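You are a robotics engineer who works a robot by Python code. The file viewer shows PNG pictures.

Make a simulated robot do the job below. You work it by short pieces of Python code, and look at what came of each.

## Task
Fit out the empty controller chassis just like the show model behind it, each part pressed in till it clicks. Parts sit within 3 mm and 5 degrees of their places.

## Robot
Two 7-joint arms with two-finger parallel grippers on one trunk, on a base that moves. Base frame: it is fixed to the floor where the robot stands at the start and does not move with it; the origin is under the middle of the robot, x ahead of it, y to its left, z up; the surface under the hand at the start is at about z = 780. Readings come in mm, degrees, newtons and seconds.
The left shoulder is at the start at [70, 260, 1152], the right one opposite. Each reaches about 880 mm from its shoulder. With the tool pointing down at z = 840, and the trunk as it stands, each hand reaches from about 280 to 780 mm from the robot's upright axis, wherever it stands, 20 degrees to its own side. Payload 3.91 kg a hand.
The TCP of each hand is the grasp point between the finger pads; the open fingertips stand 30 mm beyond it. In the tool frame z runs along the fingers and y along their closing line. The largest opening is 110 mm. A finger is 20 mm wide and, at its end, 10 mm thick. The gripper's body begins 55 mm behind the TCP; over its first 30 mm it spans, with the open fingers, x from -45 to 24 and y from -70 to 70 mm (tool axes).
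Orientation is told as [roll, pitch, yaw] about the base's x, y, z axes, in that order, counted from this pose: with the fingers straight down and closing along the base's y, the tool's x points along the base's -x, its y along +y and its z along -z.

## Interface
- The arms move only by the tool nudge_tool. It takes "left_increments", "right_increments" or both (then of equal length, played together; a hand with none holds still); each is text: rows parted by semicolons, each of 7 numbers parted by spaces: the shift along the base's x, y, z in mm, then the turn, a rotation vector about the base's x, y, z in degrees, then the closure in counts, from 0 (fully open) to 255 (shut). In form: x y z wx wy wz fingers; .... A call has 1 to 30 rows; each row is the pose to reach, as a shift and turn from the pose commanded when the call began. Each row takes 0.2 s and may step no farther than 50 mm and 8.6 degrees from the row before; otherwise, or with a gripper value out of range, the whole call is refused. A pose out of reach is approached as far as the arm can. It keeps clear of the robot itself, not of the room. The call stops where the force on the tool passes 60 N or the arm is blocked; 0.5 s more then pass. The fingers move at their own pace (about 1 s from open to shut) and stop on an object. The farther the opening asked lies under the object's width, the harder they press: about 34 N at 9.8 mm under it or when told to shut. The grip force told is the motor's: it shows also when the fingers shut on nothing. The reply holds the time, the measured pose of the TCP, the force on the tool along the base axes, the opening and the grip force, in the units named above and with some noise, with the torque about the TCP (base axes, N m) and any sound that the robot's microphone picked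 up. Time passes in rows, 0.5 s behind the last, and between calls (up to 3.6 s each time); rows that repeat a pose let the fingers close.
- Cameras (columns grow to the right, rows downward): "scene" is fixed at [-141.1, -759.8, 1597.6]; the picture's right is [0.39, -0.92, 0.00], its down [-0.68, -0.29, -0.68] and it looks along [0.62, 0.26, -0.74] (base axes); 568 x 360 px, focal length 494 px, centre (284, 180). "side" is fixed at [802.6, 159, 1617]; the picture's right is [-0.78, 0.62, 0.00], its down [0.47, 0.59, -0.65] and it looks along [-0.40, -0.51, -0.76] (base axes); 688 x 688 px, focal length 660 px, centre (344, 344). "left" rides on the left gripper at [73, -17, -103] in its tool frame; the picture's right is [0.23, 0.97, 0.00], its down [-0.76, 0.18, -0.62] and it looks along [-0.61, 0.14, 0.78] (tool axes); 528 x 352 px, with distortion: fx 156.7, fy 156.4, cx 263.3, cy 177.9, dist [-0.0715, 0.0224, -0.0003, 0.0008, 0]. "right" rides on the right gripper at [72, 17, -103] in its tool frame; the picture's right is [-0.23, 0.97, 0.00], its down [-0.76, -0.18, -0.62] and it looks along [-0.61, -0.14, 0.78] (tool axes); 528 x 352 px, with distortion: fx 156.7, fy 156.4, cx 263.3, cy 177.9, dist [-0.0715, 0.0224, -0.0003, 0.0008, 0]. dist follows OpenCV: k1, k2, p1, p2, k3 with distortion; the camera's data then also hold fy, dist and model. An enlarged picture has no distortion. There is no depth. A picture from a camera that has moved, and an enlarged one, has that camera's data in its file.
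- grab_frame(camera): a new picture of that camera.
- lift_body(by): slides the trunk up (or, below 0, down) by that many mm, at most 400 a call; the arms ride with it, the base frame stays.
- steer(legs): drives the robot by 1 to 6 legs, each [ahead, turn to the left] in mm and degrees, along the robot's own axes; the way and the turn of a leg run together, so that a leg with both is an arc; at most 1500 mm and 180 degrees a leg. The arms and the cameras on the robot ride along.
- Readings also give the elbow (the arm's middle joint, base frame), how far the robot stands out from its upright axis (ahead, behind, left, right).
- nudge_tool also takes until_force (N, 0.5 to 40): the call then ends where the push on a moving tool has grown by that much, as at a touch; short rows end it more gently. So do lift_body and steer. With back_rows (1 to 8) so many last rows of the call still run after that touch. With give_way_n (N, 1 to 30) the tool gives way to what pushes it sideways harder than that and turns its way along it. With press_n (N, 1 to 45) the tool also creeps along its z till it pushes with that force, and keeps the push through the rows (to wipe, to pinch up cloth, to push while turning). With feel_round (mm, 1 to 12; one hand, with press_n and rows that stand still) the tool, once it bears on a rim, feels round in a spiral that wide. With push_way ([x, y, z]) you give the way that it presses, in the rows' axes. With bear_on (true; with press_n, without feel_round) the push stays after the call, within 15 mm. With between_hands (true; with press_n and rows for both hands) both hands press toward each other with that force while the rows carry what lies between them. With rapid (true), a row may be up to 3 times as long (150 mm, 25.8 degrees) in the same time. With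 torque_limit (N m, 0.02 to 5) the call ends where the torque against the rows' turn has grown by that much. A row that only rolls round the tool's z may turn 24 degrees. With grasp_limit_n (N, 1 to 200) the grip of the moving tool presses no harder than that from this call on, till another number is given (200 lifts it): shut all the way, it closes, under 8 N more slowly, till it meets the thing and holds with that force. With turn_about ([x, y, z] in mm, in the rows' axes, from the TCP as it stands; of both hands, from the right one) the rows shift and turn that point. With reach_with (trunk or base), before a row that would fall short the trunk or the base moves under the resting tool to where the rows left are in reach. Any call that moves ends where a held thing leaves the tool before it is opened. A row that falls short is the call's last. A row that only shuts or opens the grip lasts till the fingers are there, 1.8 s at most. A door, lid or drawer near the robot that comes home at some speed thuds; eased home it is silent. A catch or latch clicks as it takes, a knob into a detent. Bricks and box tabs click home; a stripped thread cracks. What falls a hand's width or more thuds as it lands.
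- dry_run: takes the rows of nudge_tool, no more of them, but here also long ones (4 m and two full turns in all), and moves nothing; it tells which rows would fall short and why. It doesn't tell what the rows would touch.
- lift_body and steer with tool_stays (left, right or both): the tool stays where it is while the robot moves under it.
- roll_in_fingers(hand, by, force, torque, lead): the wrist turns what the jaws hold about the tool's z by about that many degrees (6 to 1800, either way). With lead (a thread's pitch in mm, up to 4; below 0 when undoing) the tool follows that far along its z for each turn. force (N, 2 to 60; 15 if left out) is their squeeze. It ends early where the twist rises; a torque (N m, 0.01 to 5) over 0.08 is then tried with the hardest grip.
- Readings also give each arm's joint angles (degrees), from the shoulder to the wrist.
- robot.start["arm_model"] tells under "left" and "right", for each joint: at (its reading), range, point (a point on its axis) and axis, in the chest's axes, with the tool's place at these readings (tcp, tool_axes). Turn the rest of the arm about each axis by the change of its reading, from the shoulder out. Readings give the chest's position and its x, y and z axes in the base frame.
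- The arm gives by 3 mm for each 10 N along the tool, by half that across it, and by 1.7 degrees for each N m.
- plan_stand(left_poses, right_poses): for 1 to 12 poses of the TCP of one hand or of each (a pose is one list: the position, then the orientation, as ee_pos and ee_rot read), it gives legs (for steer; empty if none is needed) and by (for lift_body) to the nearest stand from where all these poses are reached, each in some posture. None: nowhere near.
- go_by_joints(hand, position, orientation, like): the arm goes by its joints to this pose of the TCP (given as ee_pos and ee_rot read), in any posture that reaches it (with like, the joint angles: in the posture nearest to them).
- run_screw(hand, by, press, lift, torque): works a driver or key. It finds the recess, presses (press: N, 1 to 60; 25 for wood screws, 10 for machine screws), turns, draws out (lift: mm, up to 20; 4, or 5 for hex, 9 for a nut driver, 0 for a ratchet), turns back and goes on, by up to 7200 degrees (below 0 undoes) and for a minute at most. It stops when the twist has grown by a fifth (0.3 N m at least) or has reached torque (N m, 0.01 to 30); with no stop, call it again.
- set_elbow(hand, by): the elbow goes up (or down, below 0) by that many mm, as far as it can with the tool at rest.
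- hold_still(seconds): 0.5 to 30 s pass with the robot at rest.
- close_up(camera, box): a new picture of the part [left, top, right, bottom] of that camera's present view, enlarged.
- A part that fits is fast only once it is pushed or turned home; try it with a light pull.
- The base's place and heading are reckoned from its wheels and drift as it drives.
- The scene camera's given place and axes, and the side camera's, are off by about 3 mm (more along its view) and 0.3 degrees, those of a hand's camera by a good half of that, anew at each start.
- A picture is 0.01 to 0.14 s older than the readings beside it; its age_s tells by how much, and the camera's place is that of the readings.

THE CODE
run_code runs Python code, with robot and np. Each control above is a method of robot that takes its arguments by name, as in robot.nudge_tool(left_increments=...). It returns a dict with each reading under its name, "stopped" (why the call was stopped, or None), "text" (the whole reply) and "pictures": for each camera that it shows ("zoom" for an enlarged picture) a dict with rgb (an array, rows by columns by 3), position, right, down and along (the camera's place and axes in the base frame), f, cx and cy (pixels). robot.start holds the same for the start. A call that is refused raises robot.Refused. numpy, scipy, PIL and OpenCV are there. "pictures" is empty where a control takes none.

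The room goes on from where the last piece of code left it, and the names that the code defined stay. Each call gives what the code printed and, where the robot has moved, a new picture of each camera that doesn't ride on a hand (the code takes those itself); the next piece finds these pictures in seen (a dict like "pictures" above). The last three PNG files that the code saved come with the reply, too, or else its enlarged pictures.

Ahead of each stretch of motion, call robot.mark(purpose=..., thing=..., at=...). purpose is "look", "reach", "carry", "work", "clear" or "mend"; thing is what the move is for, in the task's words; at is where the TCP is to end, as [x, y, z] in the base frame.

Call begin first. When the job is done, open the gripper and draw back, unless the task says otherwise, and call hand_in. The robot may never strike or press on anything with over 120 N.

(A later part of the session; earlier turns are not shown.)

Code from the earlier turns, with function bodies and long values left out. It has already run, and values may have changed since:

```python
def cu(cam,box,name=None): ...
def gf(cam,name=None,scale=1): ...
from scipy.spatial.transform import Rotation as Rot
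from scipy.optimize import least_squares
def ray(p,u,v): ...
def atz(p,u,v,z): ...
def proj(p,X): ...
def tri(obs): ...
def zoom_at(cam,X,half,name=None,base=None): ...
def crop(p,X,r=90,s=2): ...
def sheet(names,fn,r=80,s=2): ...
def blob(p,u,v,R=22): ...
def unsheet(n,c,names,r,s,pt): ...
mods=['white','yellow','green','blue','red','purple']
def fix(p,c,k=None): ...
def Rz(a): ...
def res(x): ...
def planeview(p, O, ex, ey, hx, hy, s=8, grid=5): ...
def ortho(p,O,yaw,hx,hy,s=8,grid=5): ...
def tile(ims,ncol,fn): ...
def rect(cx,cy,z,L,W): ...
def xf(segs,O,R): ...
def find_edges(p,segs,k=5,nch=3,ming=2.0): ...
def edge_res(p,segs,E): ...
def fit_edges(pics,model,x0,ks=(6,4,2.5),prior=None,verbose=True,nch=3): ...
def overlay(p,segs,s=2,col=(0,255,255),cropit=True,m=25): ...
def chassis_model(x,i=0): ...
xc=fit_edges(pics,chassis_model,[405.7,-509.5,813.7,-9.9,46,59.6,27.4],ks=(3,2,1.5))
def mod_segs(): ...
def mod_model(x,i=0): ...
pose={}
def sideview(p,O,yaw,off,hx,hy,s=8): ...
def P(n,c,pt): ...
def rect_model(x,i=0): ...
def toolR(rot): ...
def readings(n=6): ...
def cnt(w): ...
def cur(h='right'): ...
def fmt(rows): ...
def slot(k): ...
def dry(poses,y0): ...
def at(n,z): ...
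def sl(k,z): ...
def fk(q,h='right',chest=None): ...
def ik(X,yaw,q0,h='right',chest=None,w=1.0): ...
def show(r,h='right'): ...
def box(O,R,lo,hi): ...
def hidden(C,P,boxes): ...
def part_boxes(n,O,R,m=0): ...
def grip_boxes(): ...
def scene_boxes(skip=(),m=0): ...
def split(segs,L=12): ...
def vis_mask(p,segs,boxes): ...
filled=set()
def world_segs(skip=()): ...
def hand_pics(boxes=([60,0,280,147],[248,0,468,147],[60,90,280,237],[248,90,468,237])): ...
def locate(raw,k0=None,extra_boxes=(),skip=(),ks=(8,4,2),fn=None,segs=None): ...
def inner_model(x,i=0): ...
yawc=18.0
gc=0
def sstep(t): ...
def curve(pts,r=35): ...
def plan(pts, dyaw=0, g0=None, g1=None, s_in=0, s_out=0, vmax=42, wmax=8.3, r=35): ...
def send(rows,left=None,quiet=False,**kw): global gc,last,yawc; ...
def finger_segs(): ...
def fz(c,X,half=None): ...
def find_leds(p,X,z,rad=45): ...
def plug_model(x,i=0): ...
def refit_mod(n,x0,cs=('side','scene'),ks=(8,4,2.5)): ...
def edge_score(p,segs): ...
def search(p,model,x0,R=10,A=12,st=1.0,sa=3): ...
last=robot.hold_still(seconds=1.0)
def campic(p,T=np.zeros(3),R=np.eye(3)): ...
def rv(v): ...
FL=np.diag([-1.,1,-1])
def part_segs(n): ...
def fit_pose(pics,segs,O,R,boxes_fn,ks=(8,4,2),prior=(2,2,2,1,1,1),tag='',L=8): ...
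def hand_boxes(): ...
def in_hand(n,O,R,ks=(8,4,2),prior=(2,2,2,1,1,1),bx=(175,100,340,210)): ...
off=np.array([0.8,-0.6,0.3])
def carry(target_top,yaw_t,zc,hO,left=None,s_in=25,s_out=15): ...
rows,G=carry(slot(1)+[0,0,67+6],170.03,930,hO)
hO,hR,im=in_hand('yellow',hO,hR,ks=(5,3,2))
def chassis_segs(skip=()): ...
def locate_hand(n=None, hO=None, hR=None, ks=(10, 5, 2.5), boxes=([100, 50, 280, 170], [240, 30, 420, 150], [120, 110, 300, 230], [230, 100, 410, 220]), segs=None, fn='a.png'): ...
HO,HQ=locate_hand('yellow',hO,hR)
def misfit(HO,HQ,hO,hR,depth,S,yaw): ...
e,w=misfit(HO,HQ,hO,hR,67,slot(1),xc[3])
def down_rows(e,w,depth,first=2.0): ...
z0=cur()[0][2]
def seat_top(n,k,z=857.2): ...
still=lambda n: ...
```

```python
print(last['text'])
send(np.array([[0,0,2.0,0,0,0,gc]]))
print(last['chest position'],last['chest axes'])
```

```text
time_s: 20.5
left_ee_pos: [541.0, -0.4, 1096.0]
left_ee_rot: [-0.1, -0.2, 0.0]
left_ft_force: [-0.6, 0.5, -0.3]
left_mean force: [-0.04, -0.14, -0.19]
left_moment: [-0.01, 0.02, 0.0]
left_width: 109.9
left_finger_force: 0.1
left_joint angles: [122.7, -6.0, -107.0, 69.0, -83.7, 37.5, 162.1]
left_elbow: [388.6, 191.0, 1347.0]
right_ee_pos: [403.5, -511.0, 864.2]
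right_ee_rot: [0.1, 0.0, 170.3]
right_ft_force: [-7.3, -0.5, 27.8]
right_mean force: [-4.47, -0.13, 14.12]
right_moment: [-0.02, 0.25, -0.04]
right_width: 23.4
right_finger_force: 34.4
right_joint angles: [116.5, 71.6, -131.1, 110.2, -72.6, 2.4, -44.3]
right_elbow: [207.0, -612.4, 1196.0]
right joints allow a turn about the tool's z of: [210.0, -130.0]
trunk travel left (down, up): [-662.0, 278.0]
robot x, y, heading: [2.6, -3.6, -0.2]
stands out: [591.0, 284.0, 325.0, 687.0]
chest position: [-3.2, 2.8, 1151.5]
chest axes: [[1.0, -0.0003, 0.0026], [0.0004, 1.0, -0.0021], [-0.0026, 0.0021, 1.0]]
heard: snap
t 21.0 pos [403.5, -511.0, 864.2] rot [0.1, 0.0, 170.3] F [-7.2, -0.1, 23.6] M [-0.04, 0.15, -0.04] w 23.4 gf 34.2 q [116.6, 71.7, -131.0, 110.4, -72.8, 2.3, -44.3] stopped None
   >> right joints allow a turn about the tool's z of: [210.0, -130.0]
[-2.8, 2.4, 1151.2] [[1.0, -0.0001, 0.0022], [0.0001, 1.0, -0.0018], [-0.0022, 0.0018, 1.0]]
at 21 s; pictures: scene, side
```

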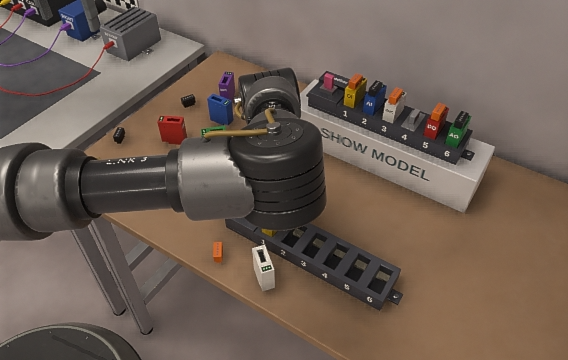

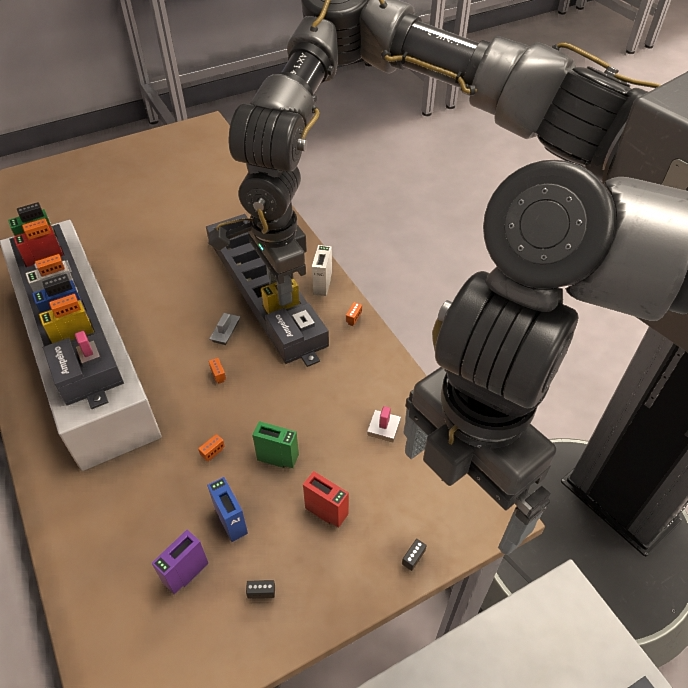

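```python
send(np.array([[0,0,z,0,0,0,gc] for z in (5,9,11)]))
seat_top('yellow',1,856.4)
```

```text
t 21.7 pos [403.9, -511.4, 864.4] rot [-0.2, -0.3, 170.4] F [-4.3, 2.6, -4.1] M [0.05, 0.19, 0.01] w 23.4 gf 33.9 q [116.9, 71.8, -130.7, 110.6, -73.4, 2.8, -44.2] stopped None
   >> right joints allow a turn about the tool's z of: [210.0, -130.0]
  seat pos [ 406.58 -509.66  856.36] rot [-0.01  0.65  0.29] +- [0.08 0.11 0.17 0.17 0.16 0.16] n [30] med 0.15
at 22 s; pictures: scene, side, a.png
```

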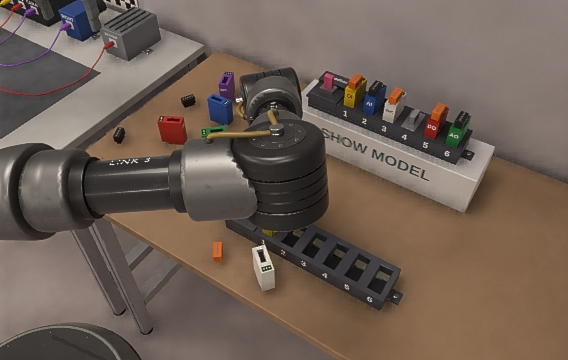

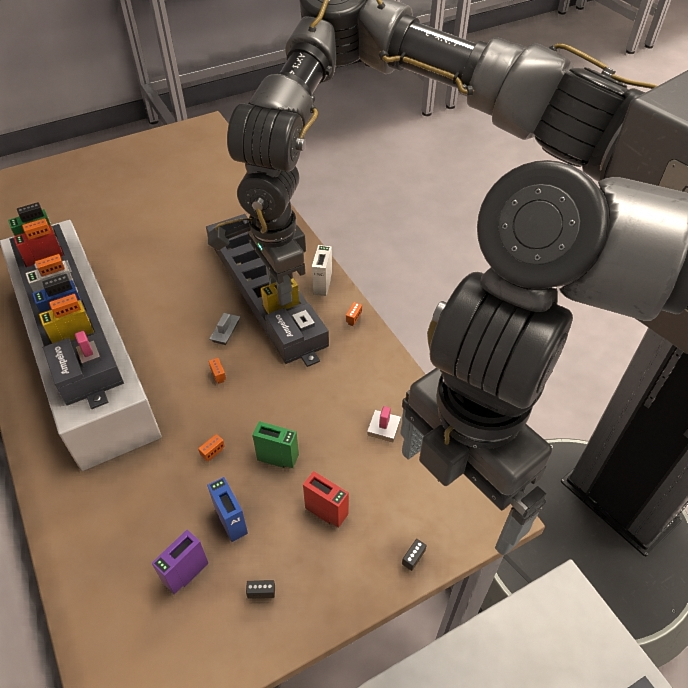

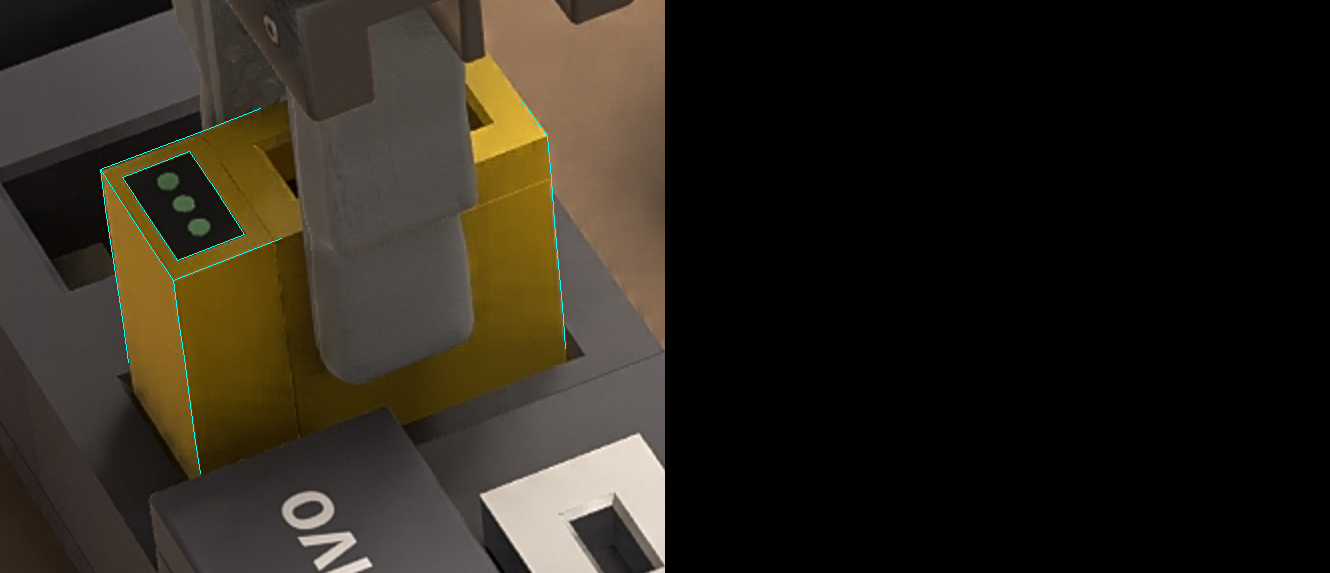

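```python
A0=np.array([1.7,1.0,-0.5]); C0=np.array([1.5,.95,0])
def offs(yaw): return A0-Rz(yaw)@C0
def cmdpos(): return cur()[0]-np.array(last['right_ft_force'])*[.25,.25,.4]
ZTOP=856.3
def seated(n,k): pose[n]=np.array([*slot(k)[:2],ZTOP,xc[3]]); filled.add(k)
def release_rows(w_rel,G,yaw_t,w_next,zc,clear):
    T=cmdpos(); g=cnt(w_rel)
    rows=plan([[0,0,zc-T[2]],[*(G-T)[:2],zc-T[2]],G-T],yaw_t-yawc,g0=g,g1=cnt(w_next),s_in=clear,s_out=5,r=28)
    return np.vstack([[0,0,0,0,0,0,g],rows])
def check_pick(n,head,ks=(14,6,2.5)):
    # where the part lies in the hand frame
    T,r=cur(); Q=toolR(r)@FL; O=(pose[n][:3]-T-offs(yawc))@Q
    O,R,im=in_hand(n,O,Q.T@Rz(pose[n][3]),ks=ks,prior=(3,3,1,.15,.15,1),bx=(175,85,340,195)); im.save('a.png')
    d=Q@(O-C0); dy=np.degrees(np.arctan2(R[1,0],R[0,0])); dy=(dy+90)%180-90
    print('  part from fingers',d,'yaw',round(dy,2)); return d,dy
seated('yellow',1)
G=np.array(at('red',886))-A0
rows=release_rows(33,G,pose['red'][3],44,925,32)
n=len(rows); left=np.array([[*(np.array([-40,230,0])*sstep((i+1)/min(n,10))),0,0,0,0] for i in range(n)])
print(n,robot.dry_run(right_increments=fmt(rows),left_increments=fmt(left))['text'])
robot.mark(purpose='reach',thing='red DO module',at=[*G[:2].tolist(),850])
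send(rows,left=left); print(last['left_ee_pos'])
d,dy=check_pick('red',0)
x,pp=refit_mod('yellow',pose['yellow'],ks=(4,2))
```

```text
14 every row is in reach
t 25.4 pos [564.7, -175.4, 887.1] rot [0.1, -0.1, 106.9] F [-0.4, 0.5, -0.7] M [-0.02, 0.01, 0.02] w 45.3 gf 0.2 q [104.6, 18.7, -117.1, 89.9, -67.7, 14.0, 53.6] stopped None
   >> left joints allow a turn about the tool's z of: [340.0, -10.0] | right joints allow a turn about the tool's z of: [120.0, -230.0]
[503.8, 228.3, 1094.4]
  in hand pos [  1.77   1.62 -39.4 ] rot [-1.52  0.04 -0.1 ] +- [0.11 0.05 0.21 0.23 0.08 0.1 ] n [50] med 0.28
  part from fingers [ -0.81   0.11 -39.4 ] yaw 0.32
  fit [ 406.61 -509.91  856.17   -9.43] +- [0.04 0.09 0.05 0.3 ] n [20, 22] med 0.27
at 25 s; pictures: scene, side, a.png
```

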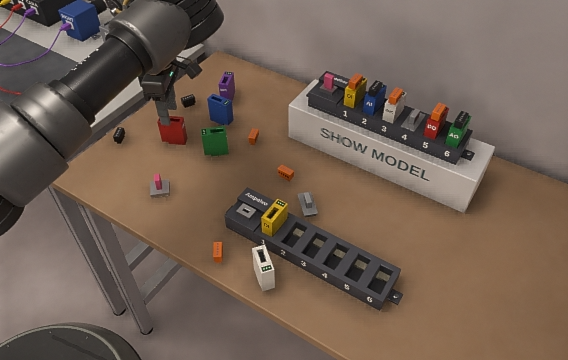

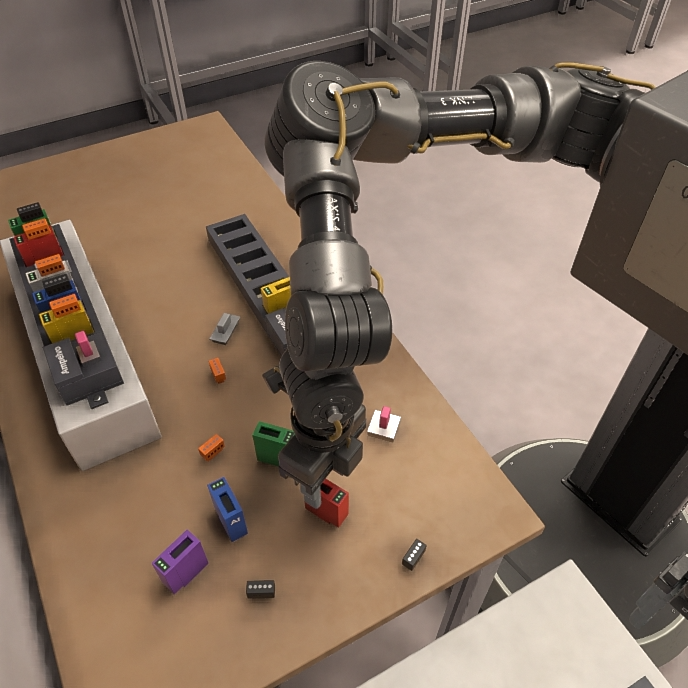

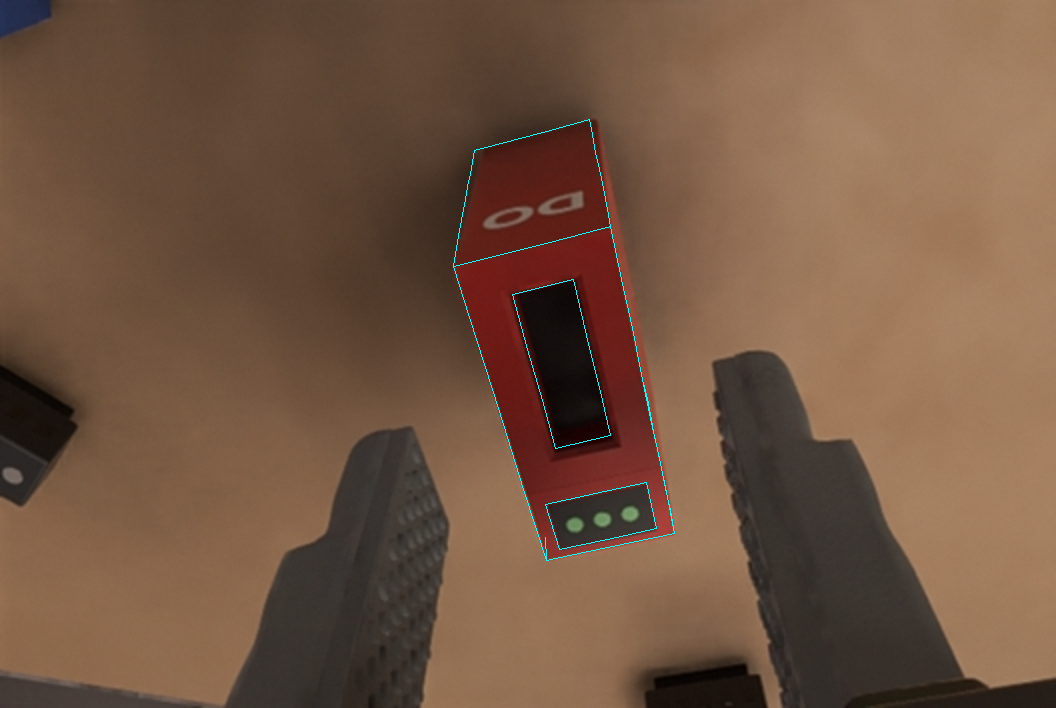

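```python
def fit_pose(pics,segs,O,R,boxes_fn,ks=(8,4,2),prior=(2,2,2,1,1,1),tag='',L=8):
    segs=split(segs,L); x=np.zeros(6)
    P=lambda x:(O+x[:3],rv(x[3:])@R)
    for kk in list(ks)+[ks[-1]]:
        pr=np.array(prior,float)*([1,1,1,.05,.05,.3] if kk>4.5 else 1)
        W=xf(segs,*P(x)); bx=boxes_fn(*P(x))
        I=[np.nonzero(vis_mask(p,W,bx))[0] for p in pics]
        Es=[find_edges(p,[W[i] for i in ii],kk,1) for p,ii in zip(pics,I)]
        def f(x,c):
            W=xf(segs,*P(x)); r=np.concatenate([edge_res(p,[W[i] for i in ii],E)/.4 for p,ii,E in zip(pics,I,Es)])
            return np.r_[np.sign(r)*c*np.sqrt(np.log1p((r/c)**2)),x/pr]
        for c in ((8,3,1.5) if kk>4.5 else (1.5,)): s=least_squares(f,x,args=(c,)); x=s.x
    print(' ',tag,'pos',O+x[:3],'rot',x[3:],'n',[len(E) for E in Es],'of',[len(i) for i in I],'med',round(float(np.median(abs(s.fun))*.4),2))
    W=xf(segs,*P(x))
    return (*P(x),[[W[i] for i in ii] for ii in I])
def grip(d,dy,top):
    # top: height of the part's top relative to the TCP when gripped
    rows=plan([[d[0],d[1],-4],[d[0],d[1],d[2]-top]],dy,r=4); rows=np.vstack([rows,np.r_[rows[-1,:6],255]]); send(rows)
def carry(target_top,yaw_t,zc,hO,s_in=25,s_out=15):
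    global off
    off=offs(yaw_t)
    T=cur()[0]; G=np.array(target_top)-Rz(yaw_t)@hO-off
    rows=plan([[0,0,zc-T[2]],[*(G-T)[:2],zc-T[2]],G-T],yaw_t-yawc,s_in=s_in,s_out=s_out,r=30)
    return rows,G
def go(rows,**kw):
    t=robot.dry_run(right_increments=fmt(rows))['text']
    if 'every row is in reach' not in t: raise RuntimeError(t)
    r=send(rows,**kw)
    if r['stopped']: raise RuntimeError(r['stopped'])
d,dy=check_pick('red',0)
grip(d,dy,-4)
assert 22<last['right_width']<25
hO,hR,im=in_hand('red',C0+[0,0,-4],np.eye(3))
rows,G=carry(slot(5)+[0,0,73],xc[3],950,hO)
robot.mark(purpose='carry',thing='red DO module',at=G.tolist())
go(rows)
hO,hR,im=in_hand('red',hO,hR,ks=(4,2)); im.save('b.png')
HO,HQ=locate_hand('red',hO,hR)
e,w=misfit(HO,HQ,hO,hR,67,slot(5),xc[3])
```

```text
in hand pos [  1.77   1.56 -39.4 ] rot [-0.08  0.07 -0.03] n [50] of [62] med 0.17
  part from fingers [ -0.75   0.13 -39.4 ] yaw 0.39
t 27.3 pos [564.4, -177.4, 850.6] rot [0.3, -0.1, 107.7] F [-1.1, 0.2, 0.3] M [-0.03, 0.05, 0.04] w 23.7 gf 33.8 q [100.7, 18.6, -118.0, 88.6, -65.7, 10.9, 52.3] stopped None
   >> right joints allow a turn about the tool's z of: [120.0, -230.0]
  in hand pos [ 3.26  0.85 -3.26] rot [0.08 0.23 0.07] n [36] of [38] med 0.34
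Traceback (most recent call last):
  File "code36", line 37, in <module>
    go(rows)
    ~~^^^^^^
  File "code36", line 28, in go
    if 'every row is in reach' not in t: raise RuntimeError(t)
                                         ^^^^^^^^^^^^^^^^^^^^^
RuntimeError: right hand would fall short: row 15, 16, 17 (row 15: joint 3, 5 at its end (1 is at the shoulder); short by 18.0 mm and 3.0 degrees; another posture of the arm reaches the last pose; with reach_with the robot looks for a place from which the rows are in reach)
at 27 s; pictures: scene, side, a.png
```

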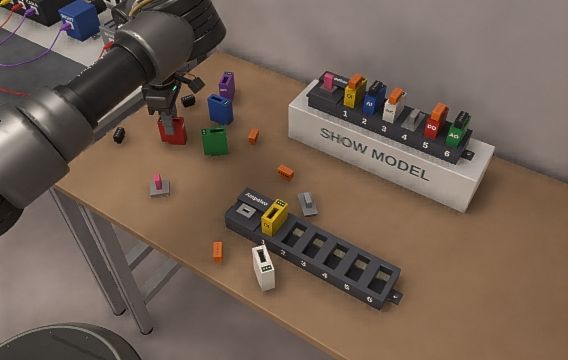

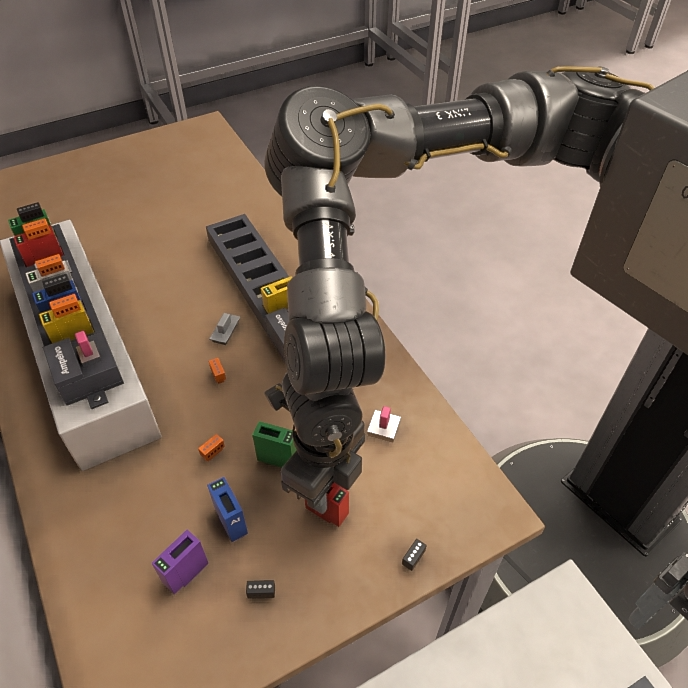

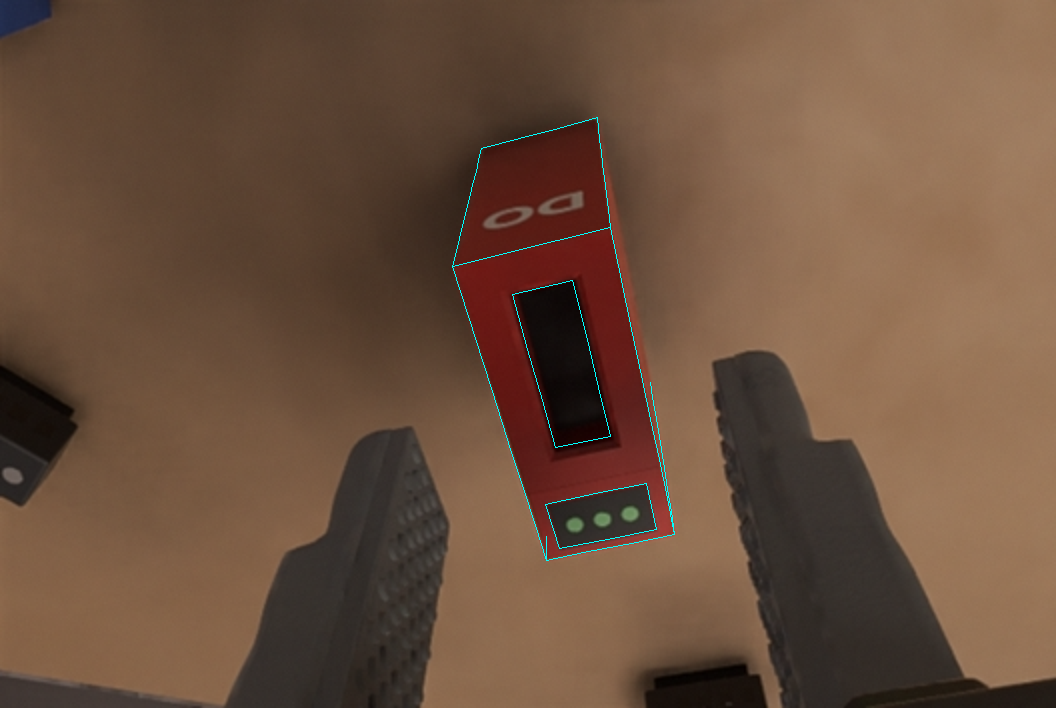

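```python
c0=np.array(robot.start['chest position'])
for dz in (0,40,70,100):
    print('trunk',dz)
    for n,X,yw in [('s5',sl(5,945),-10),('s6',sl(6,945),-10),('s6',sl(6,920),170),('s6',sl(6,890),170),('s3',sl(3,945),170),('white',at('white',945),42),('white',at('white',850),42),('oA',at('oA',821),27),('kB',at('kB',821),143),('kB',at('kB',900),143),('blue',at('blue',850),82)]:
        q,e_=ik(np.array(X),yw,np.array([110,60 if X[1]<-400 else 10,-125,80,-70,10,120-yw],float),chest=c0+[0,0,dz])
        print('   ',n,X[2],q.round(0),round(e_,1))
```

```text
trunk 0
    s5 945 [ 139.   76. -147.   76.  -84.   12.   95.] 17.2
    s6 945 [ 136.   75. -147.   63.  -84.   15.   83.] 12.8
    s6 920 [ 135.   78. -145.   66.  -84.   12.  -95.] 0.0
    s6 890 [ 119.   80. -128.   65.  -83.    8.  -96.] 0.0
    s3 945 [ 144.   75. -147.   98.  -84.   11.  -63.] 4.2
    white 945 [ 145.   78. -147.  125.  -84.    7.   90.] 51.1
    white 850 [-19. 112. -15. 125. -50.  -1.  83.] 0.0
    oA 821 [ 100.   75. -120.  135.  -74.  -12.  120.] 0.0
    kB 821 [  91.   -9. -146.   28.  -55.   48.   -0.] 0.0
    kB 900 [ 100.   -8. -143.   34.  -62.   49.   -3.] 0.0
    blue 850 [  96.   11. -125.   48.  -68.   26.   48.] 0.0
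trunk 40
    s5 945 [ 133.   80. -140.   79.  -84.    8.   96.] 0.0
    s6 945 [ 127.   79. -137.   66.  -84.   10.   84.] 0.0
    s6 920 [ 116.   80. -126.   65.  -82.    8.  -96.] 0.0
    s6 890 [ 105.   81. -119.   65.  -78.    8.  -96.] 0.0
    s3 945 [ 128.   79. -133.   98.  -84.    6.  -63.] 0.0
    white 945 [ 142.   83. -147.  124.  -84.    2.   86.] 31.6
    white 850 [ 62.  89. -79. 121. -75.  -9.  78.] 0.0
    oA 821 [  86.   74. -113.  131.  -70.  -18.  116.] 0.0
    kB 821 [  85.  -10. -147.   23.  -54.   47.   -1.] 4.0
    kB 900 [  95.   -8. -143.   31.  -60.   47.   -3.] 0.0
    blue 850 [  91.   10. -123.   43.  -67.   24.   46.] 0.0
trunk 70
    s5 945 [ 115.   82. -124.   78.  -82.    5.   95.] 0.0
    s6 945 [ 114.   80. -125.   65.  -81.    8.   84.] 0.0
    s6 920 [ 105.   81. -119.   65.  -78.    8.  -96.] 0.0
    s6 890 [  94.   80. -113.   64.  -73.    9.  -95.] 0.0
    s3 945 [ 117.   80. -125.   97.  -81.    3.  -64.] 0.0
    white 945 [ 140.   87. -147.  124.  -84.   -2.   83.] 15.5
    white 850 [ 62.  88. -86. 118. -69. -12.  76.] 0.0
    oA 821 [  76.   73. -108.  127.  -67.  -21.  113.] 0.0
    kB 821 [  82.  -10. -147.   21.  -51.   45.   -1.] 8.9
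    kB 900 [  92.   -9. -146.   29.  -56.   47.   -1.] 0.0
    blue 850 [  87.    9. -121.   38.  -67.   22.   43.] 0.0
trunk 100
    s5 945 [ 104.   82. -117.   77.  -78.    5.   95.] 0.0
    s6 945 [ 103.   80. -118.   64.  -77.    8.   84.] 0.0
    s6 920 [  94.   80. -113.   64.  -73.    9.  -95.] 0.0
    s6 890 [  85.   79. -108.   62.  -69.   10.  -95.] 0.0
    s3 945 [ 106.   80. -119.   96.  -77.    1.  -65.] 0.0
    white 945 [-20. 110. -14. 124. -51.  -2.  83.] 0.0
    white 850 [ 57.  86. -86. 115. -64. -14.  74.] 0.0
    oA 821 [  67.   72. -102.  123.  -63.  -24.  109.] 0.0
    kB 821 [  79.  -10. -147.   20.  -49.   43.    0.] 15.0
    kB 900 [  87.  -10. -147.   24.  -55.   48.   -2.] 1.5
    blue 850 [  83.    6. -123.   31.  -65.   24.   40.] 0.0
at 27 s; pictures: none, as the robot has not moved
```

```python
for z in (850,870,890,905,915):
    q,e_=ik(np.array(at('white',z)),42,np.array([110,85,-125,120,-78,0,80],float),chest=c0+[0,0,60],w=.2); print(z,q.round(0),round(e_,1))
robot.mark(purpose='carry',thing='red DO module',at=G.tolist())
last=robot.lift_body(by=60); show(last)
rows,G=carry(slot(5)+[0,0,73],xc[3],946,hO,s_in=3)
go(rows)
hO,hR,im=in_hand('red',hO,hR,ks=(4,2)); im.save('b.png')
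HO,HQ=locate_hand('red',hO,hR)
e,w=misfit(HO,HQ,hO,hR,67,slot(5),xc[3])
```

```text
850 [ 63.  88. -85. 119. -71. -11.  77.] 0.0
870 [ 62.  89. -79. 121. -75.  -9.  78.] 0.0
890 [  3.  91. -17. 122. -78.  -7.  80.] 0.0
905 [ 24.  91. -34. 123. -80.  -5.  80.] 0.0
915 [ 16.  92. -26. 124. -81.  -4.  81.] 0.0
t 28.7 pos [564.6, -177.3, 909.4] rot [0.3, -0.1, 107.7] F [0.1, -0.7, -1.4] M [-0.05, 0.01, -0.02] w 23.7 gf 33.8 q [100.8, 18.5, -118.5, 88.8, -65.3, 10.9, 52.5] stopped None
t 33.2 pos [372.2, -692.1, 891.2] rot [0.2, 0.0, -10.0] F [0.1, 0.2, -0.9] M [0.01, 0.0, 0.0] w 23.7 gf 34.1 q [110.9, 81.1, -128.6, 77.6, -73.1, 7.0, 96.5] stopped None
   >> right joints allow a turn about the tool's z of: [70.0, -270.0]
  in hand pos [ 2.71  1.16 -2.05] rot [ 0.04 -0.01  0.17] n [34] of [38] med 0.18
  hand: seen-reported [ 0.65 -0.14  1.36] rot [0.1  0.59 0.29] +- [0.25 0.12 0.1  0.07 0.17 0.04] n [17, 57, 18, 41] med 0.25
  foot minus hole [ 0.74 -0.17  9.23] turn [0.45 0.75 0.5 ]
at 33 s; pictures: scene, side, b.png, a.png
```

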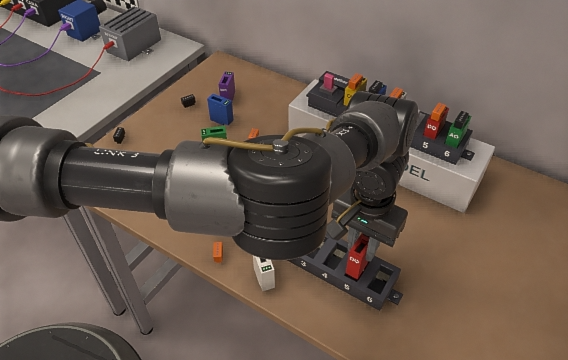

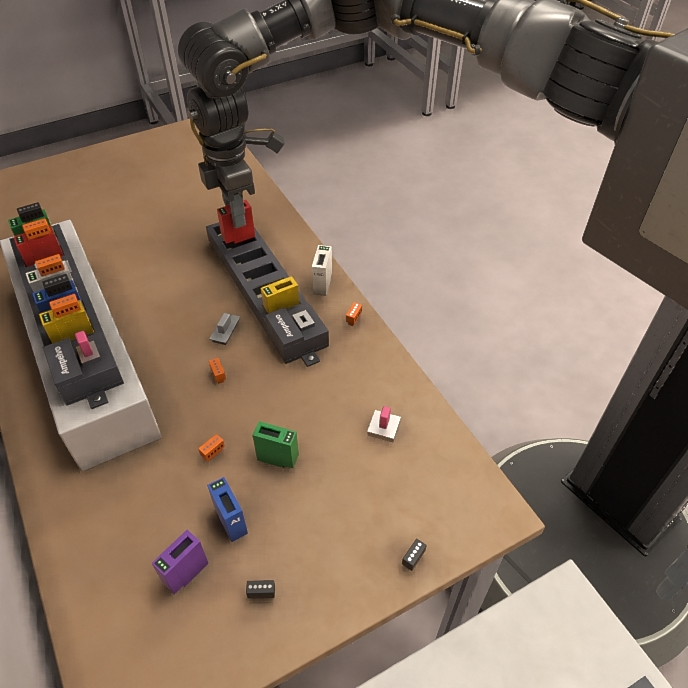

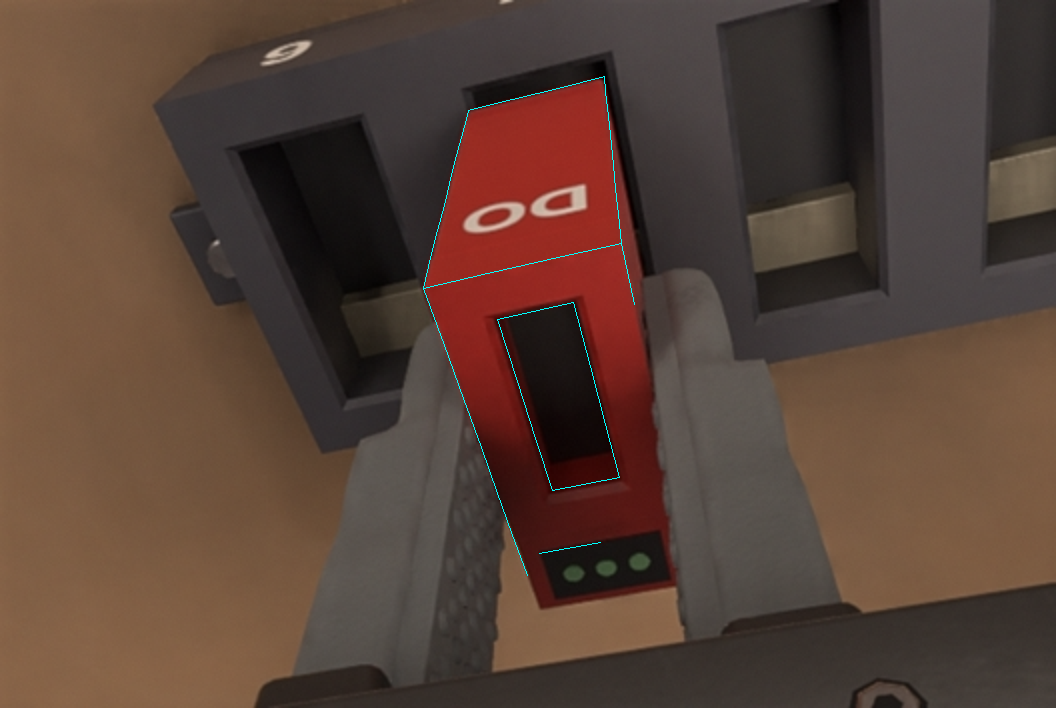

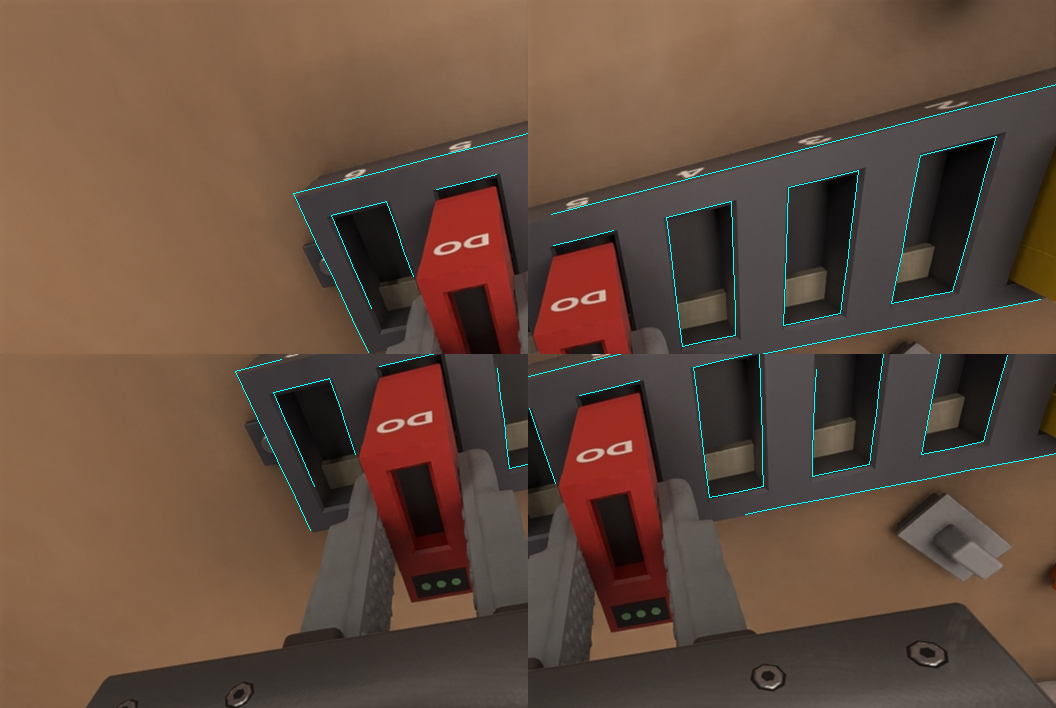

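```python
def fixed_check(n,O,R,cs=('scene','side'),fn='c.png',extra=()):
    pp=[fz(c,O-[0,0,25]) for c in cs]
    O2,R2,V=fit_pose(pp,part_segs(n),O,R,lambda O,R: grip_boxes()+scene_boxes((n,),-.6)+part_boxes(n,O-[0,0,2 if n in mods else 0],R,-1)+list(extra),ks=(6,3,2),prior=(2,2,2,.4,.4,.4),tag='fixed cams')
    tile([overlay(p,v,s=2,m=40) for p,v in zip(pp,V) if v],2,fn); return O2,R2
O2,R2=fixed_check('red',HO+HQ@hO,HQ@hR)
e2,w2=misfit(O2,R2,np.zeros(3),np.eye(3),67,slot(5),xc[3])
def insert(thing,e,w,free,full,press=28,pull=5,rows=6):
    z0=cur()[0][2]
    robot.mark(purpose='work',thing=thing,at=(cur()[0]-e-[0,0,full]).tolist())
    r=send(down_rows(e,w,e[2]+free),until_force=8)
    got=z0-cur()[0][2]-e[2]; print('in by',round(got,1))
    if r['stopped'] and got<free-2.5: raise RuntimeError('stuck early')
    r=send(still(rows),press_n=press)
    got=z0-cur()[0][2]-e[2]; print('in by',round(got,1),'of',full)
    if got<full-2: raise RuntimeError('not home')
    F=last['right_ft_force'][2]; up=(F+pull)/2.45; z1=cur()[0][2]
    send(np.array([[0,0,up*f,0,0,0,gc] for f in (.45,.8,1)]))
    print('pull',last['right_ft_force'][2],'rose',round(cur()[0][2]-z1,1))
if np.linalg.norm((e-e2)[:2])<1.2:
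    insert('red DO module',(e+e2)/2,(w+w2)/2*[0,0,1],17,25)
```

```text
fixed cams pos [ 374.11 -691.55  889.44] rot [-0.46 -0.62 -0.84] n [27, 41] of [32, 41] med 0.21
  foot minus hole [-0.13 -0.7   8.17] turn [-0.    0.13 -0.34]
t 34.9 pos [371.9, -691.8, 880.0] rot [0.3, -0.1, -10.0] F [1.4, -0.1, -2.0] M [-0.04, -0.1, 0.01] w 23.7 gf 33.7 q [108.8, 81.1, -128.4, 77.8, -71.1, 7.0, 97.0] stopped stopped in row 6 (right hand): the force on the tool changed by as much as was asked; the commanded pose now lies on the row's line, as far along as the tool got
   >> right joints allow a turn about the tool's z of: [70.0, -270.0] | stopped in row 6 (right hand): the force on the tool changed by as much as was asked; the commanded pose now lies on the row's line, as far along as the tool got
in by 2.5
Traceback (most recent call last):
  File "code39", line 21, in <module>
    insert('red DO module',(e+e2)/2,(w+w2)/2*[0,0,1],17,25)
    ~~~~~~^^^^^^^^^^^^^^^^^^^^^^^^^^^^^^^^^^^^^^^^^^^^^^^^^
  File "code39", line 13, in insert
    if r['stopped'] and got<free-2.5: raise RuntimeError('stuck early')
                                      ^^^^^^^^^^^^^^^^^^^^^^^^^^^^^^^^^
RuntimeError: stuck early
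at 35 s; pictures: scene, side, c.png
```

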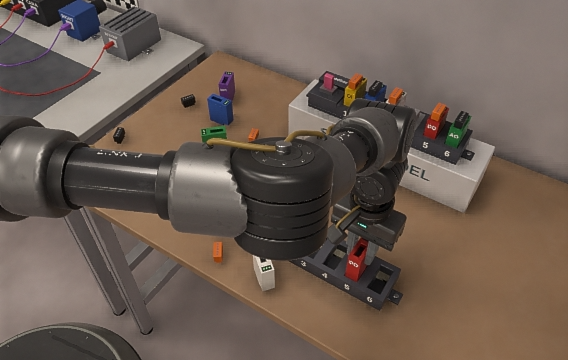

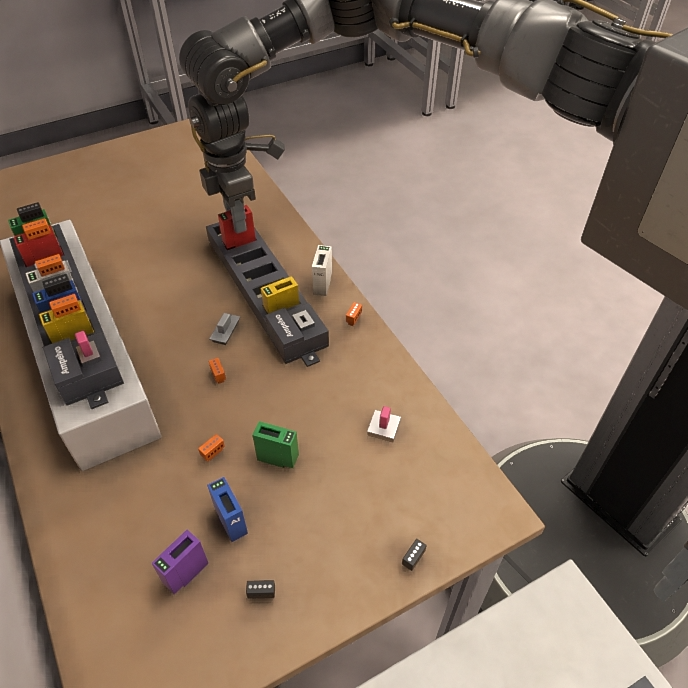

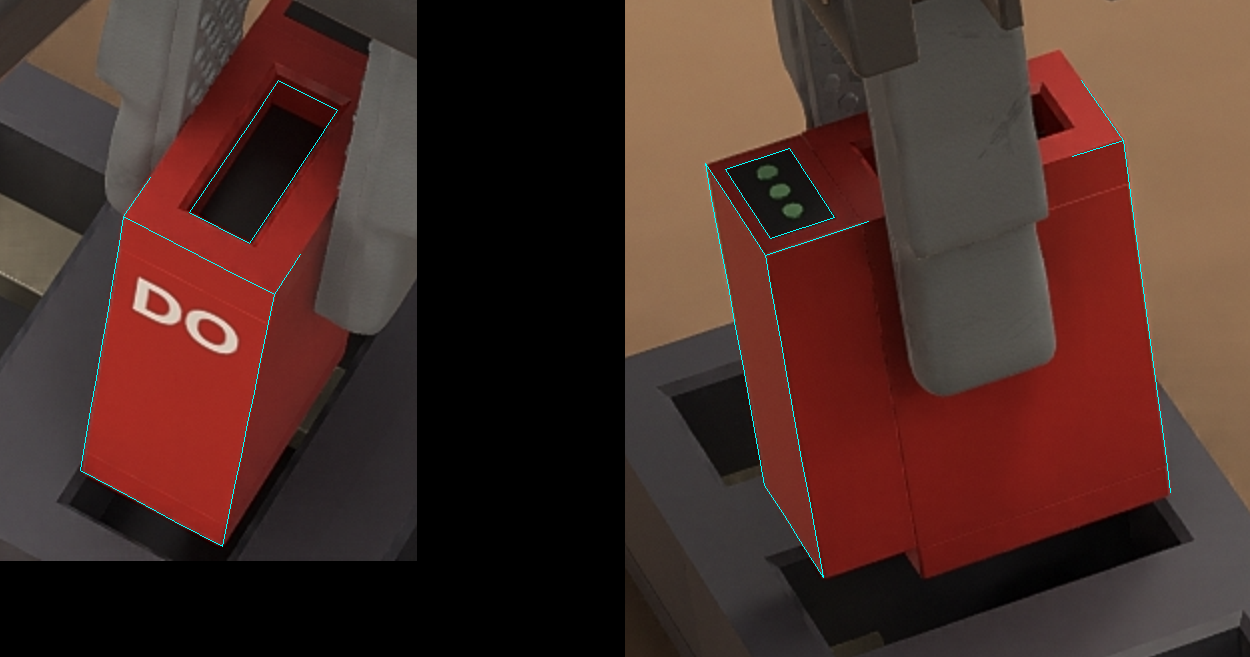

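```python
chbox=[box(xc[:3],Rz(xc[3]),[-40,-253,-40],[40,30,-.5])]
O2,R2=fixed_check('red',O2-[0,0,11.2],R2,extra=chbox)
e2,w2=misfit(O2,R2,np.zeros(3),np.eye(3),67,slot(5),xc[3])
hO,hR,im=in_hand('red',hO,hR,ks=(6,3,2)); im.save('b.png')
```

```text
fixed cams pos [ 374.1  -691.44  877.68] rot [ 0.11 -0.01  0.01] n [20, 39] of [26, 39] med 0.12
  foot minus hole [-0.12 -0.46 -3.59] turn [ 0.1   0.12 -0.33]
  in hand pos [ 2.61  1.16 -2.06] rot [ 0.41  0.64 -0.06] n [33] of [38] med 0.24
at 35 s; pictures: c.png, b.png
```

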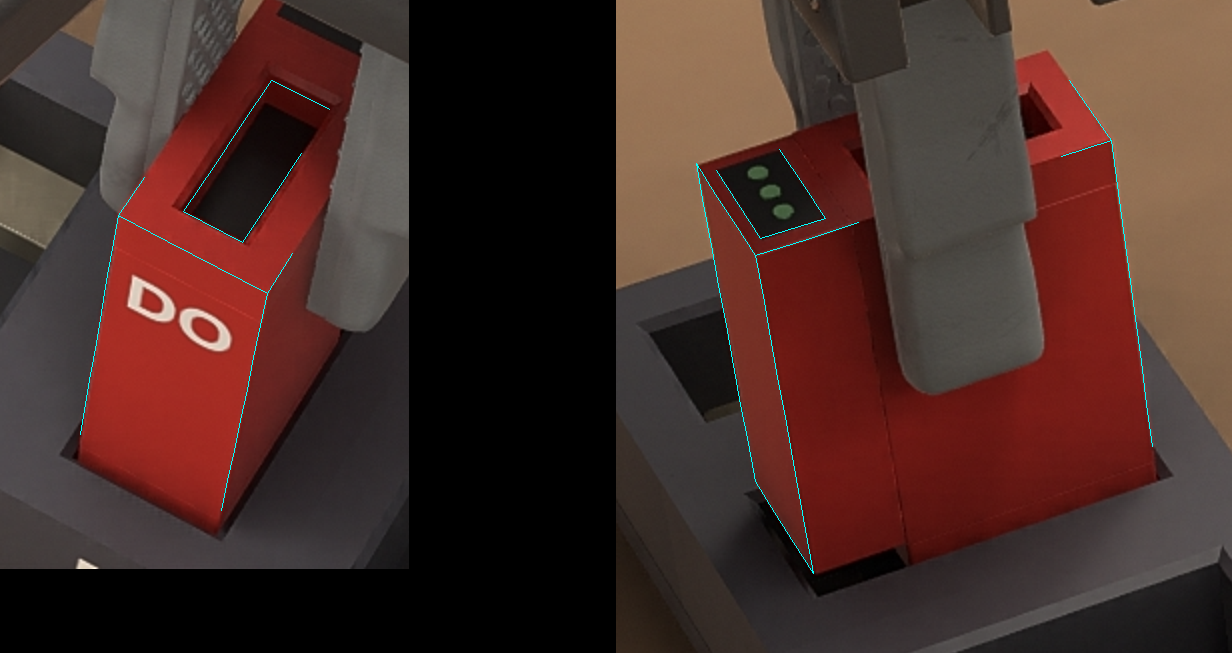

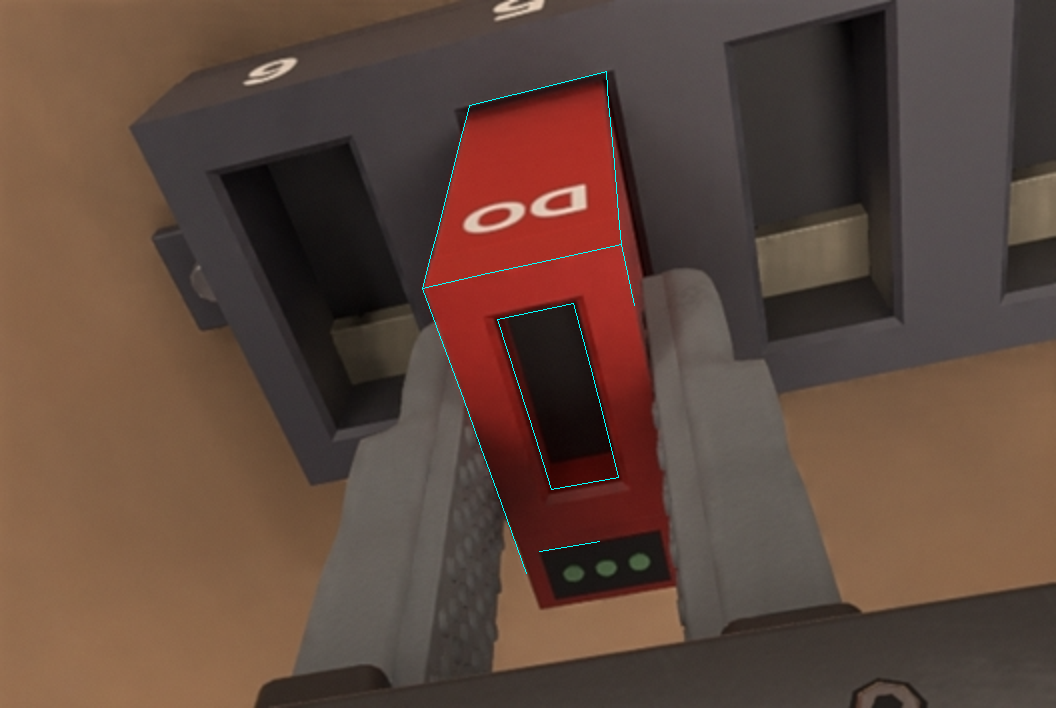

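```python
def insert(thing,e,w,free,full,press=28,pull=5,rows=6,guard=18):
    z0=cur()[0][2]
    robot.mark(purpose='work',thing=thing,at=(cur()[0]-e-[0,0,full]).tolist())
    r=send(down_rows(e,w,e[2]+free),until_force=guard)
    got=z0-cur()[0][2]-e[2]; print('in by',round(got,1))
    if r['stopped'] and got<free-2.5: raise RuntimeError('stuck early')
    r=send(still(rows),press_n=press)
    got=z0-cur()[0][2]-e[2]; print('in by',round(got,1),'of',full)
    if got<full-2: raise RuntimeError('not home')
    tug(pull)
def tug(pull=5):
    F=last['right_ft_force'][2]; up=(F+pull)/2.45; z1=cur()[0][2]
    send(np.array([[0,0,up*f,0,0,0,gc] for f in (.45,.8,1)]))
    print('pull',last['right_ft_force'][2],'rose',round(cur()[0][2]-z1,1))
insert('red DO module',np.array([-.5,-.3,e2[2]]),[0,0,-.2],17,25)
O2,R2=fixed_check('red',np.array([*slot(5)[:2],ZTOP]),Rz(xc[3]),extra=chbox)
```

```text
t 36.4 pos [372.3, -690.8, 867.9] rot [0.0, -0.3, -10.1] F [1.5, -2.0, 2.0] M [-0.08, -0.14, -0.01] w 23.7 gf 34.0 q [106.3, 80.7, -128.7, 77.6, -68.2, 7.2, 97.6] stopped None
   >> right joints allow a turn about the tool's z of: [70.0, -270.0]
in by 15.7
t 37.8 pos [371.3, -691.4, 857.7] rot [-0.5, -0.2, -10.1] F [1.2, -6.5, 22.5] M [-0.19, 0.14, 0.01] w 23.7 gf 33.7 q [103.5, 79.7, -128.9, 76.6, -65.5, 7.7, 98.0] stopped None
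   >> right joints allow a turn about the tool's z of: [70.0, -270.0] | heard: snap
in by 25.9 of 25
t 38.8 pos [371.3, -691.9, 857.7] rot [0.1, 0.0, -10.1] F [2.1, -1.2, -3.0] M [-0.11, -0.11, -0.05] w 23.7 gf 34.1 q [104.0, 80.3, -128.3, 77.2, -66.3, 7.5, 97.8] stopped None
   >> right joints allow a turn about the tool's z of: [70.0, -270.0]
pull -3.0 rose 0.0
  fixed cams pos [ 374.08 -690.65  856.07] rot [-0.13  0.04 -0.1 ] n [22, 26] of [23, 26] med 0.17
at 39 s; pictures: scene, side, c.png
```

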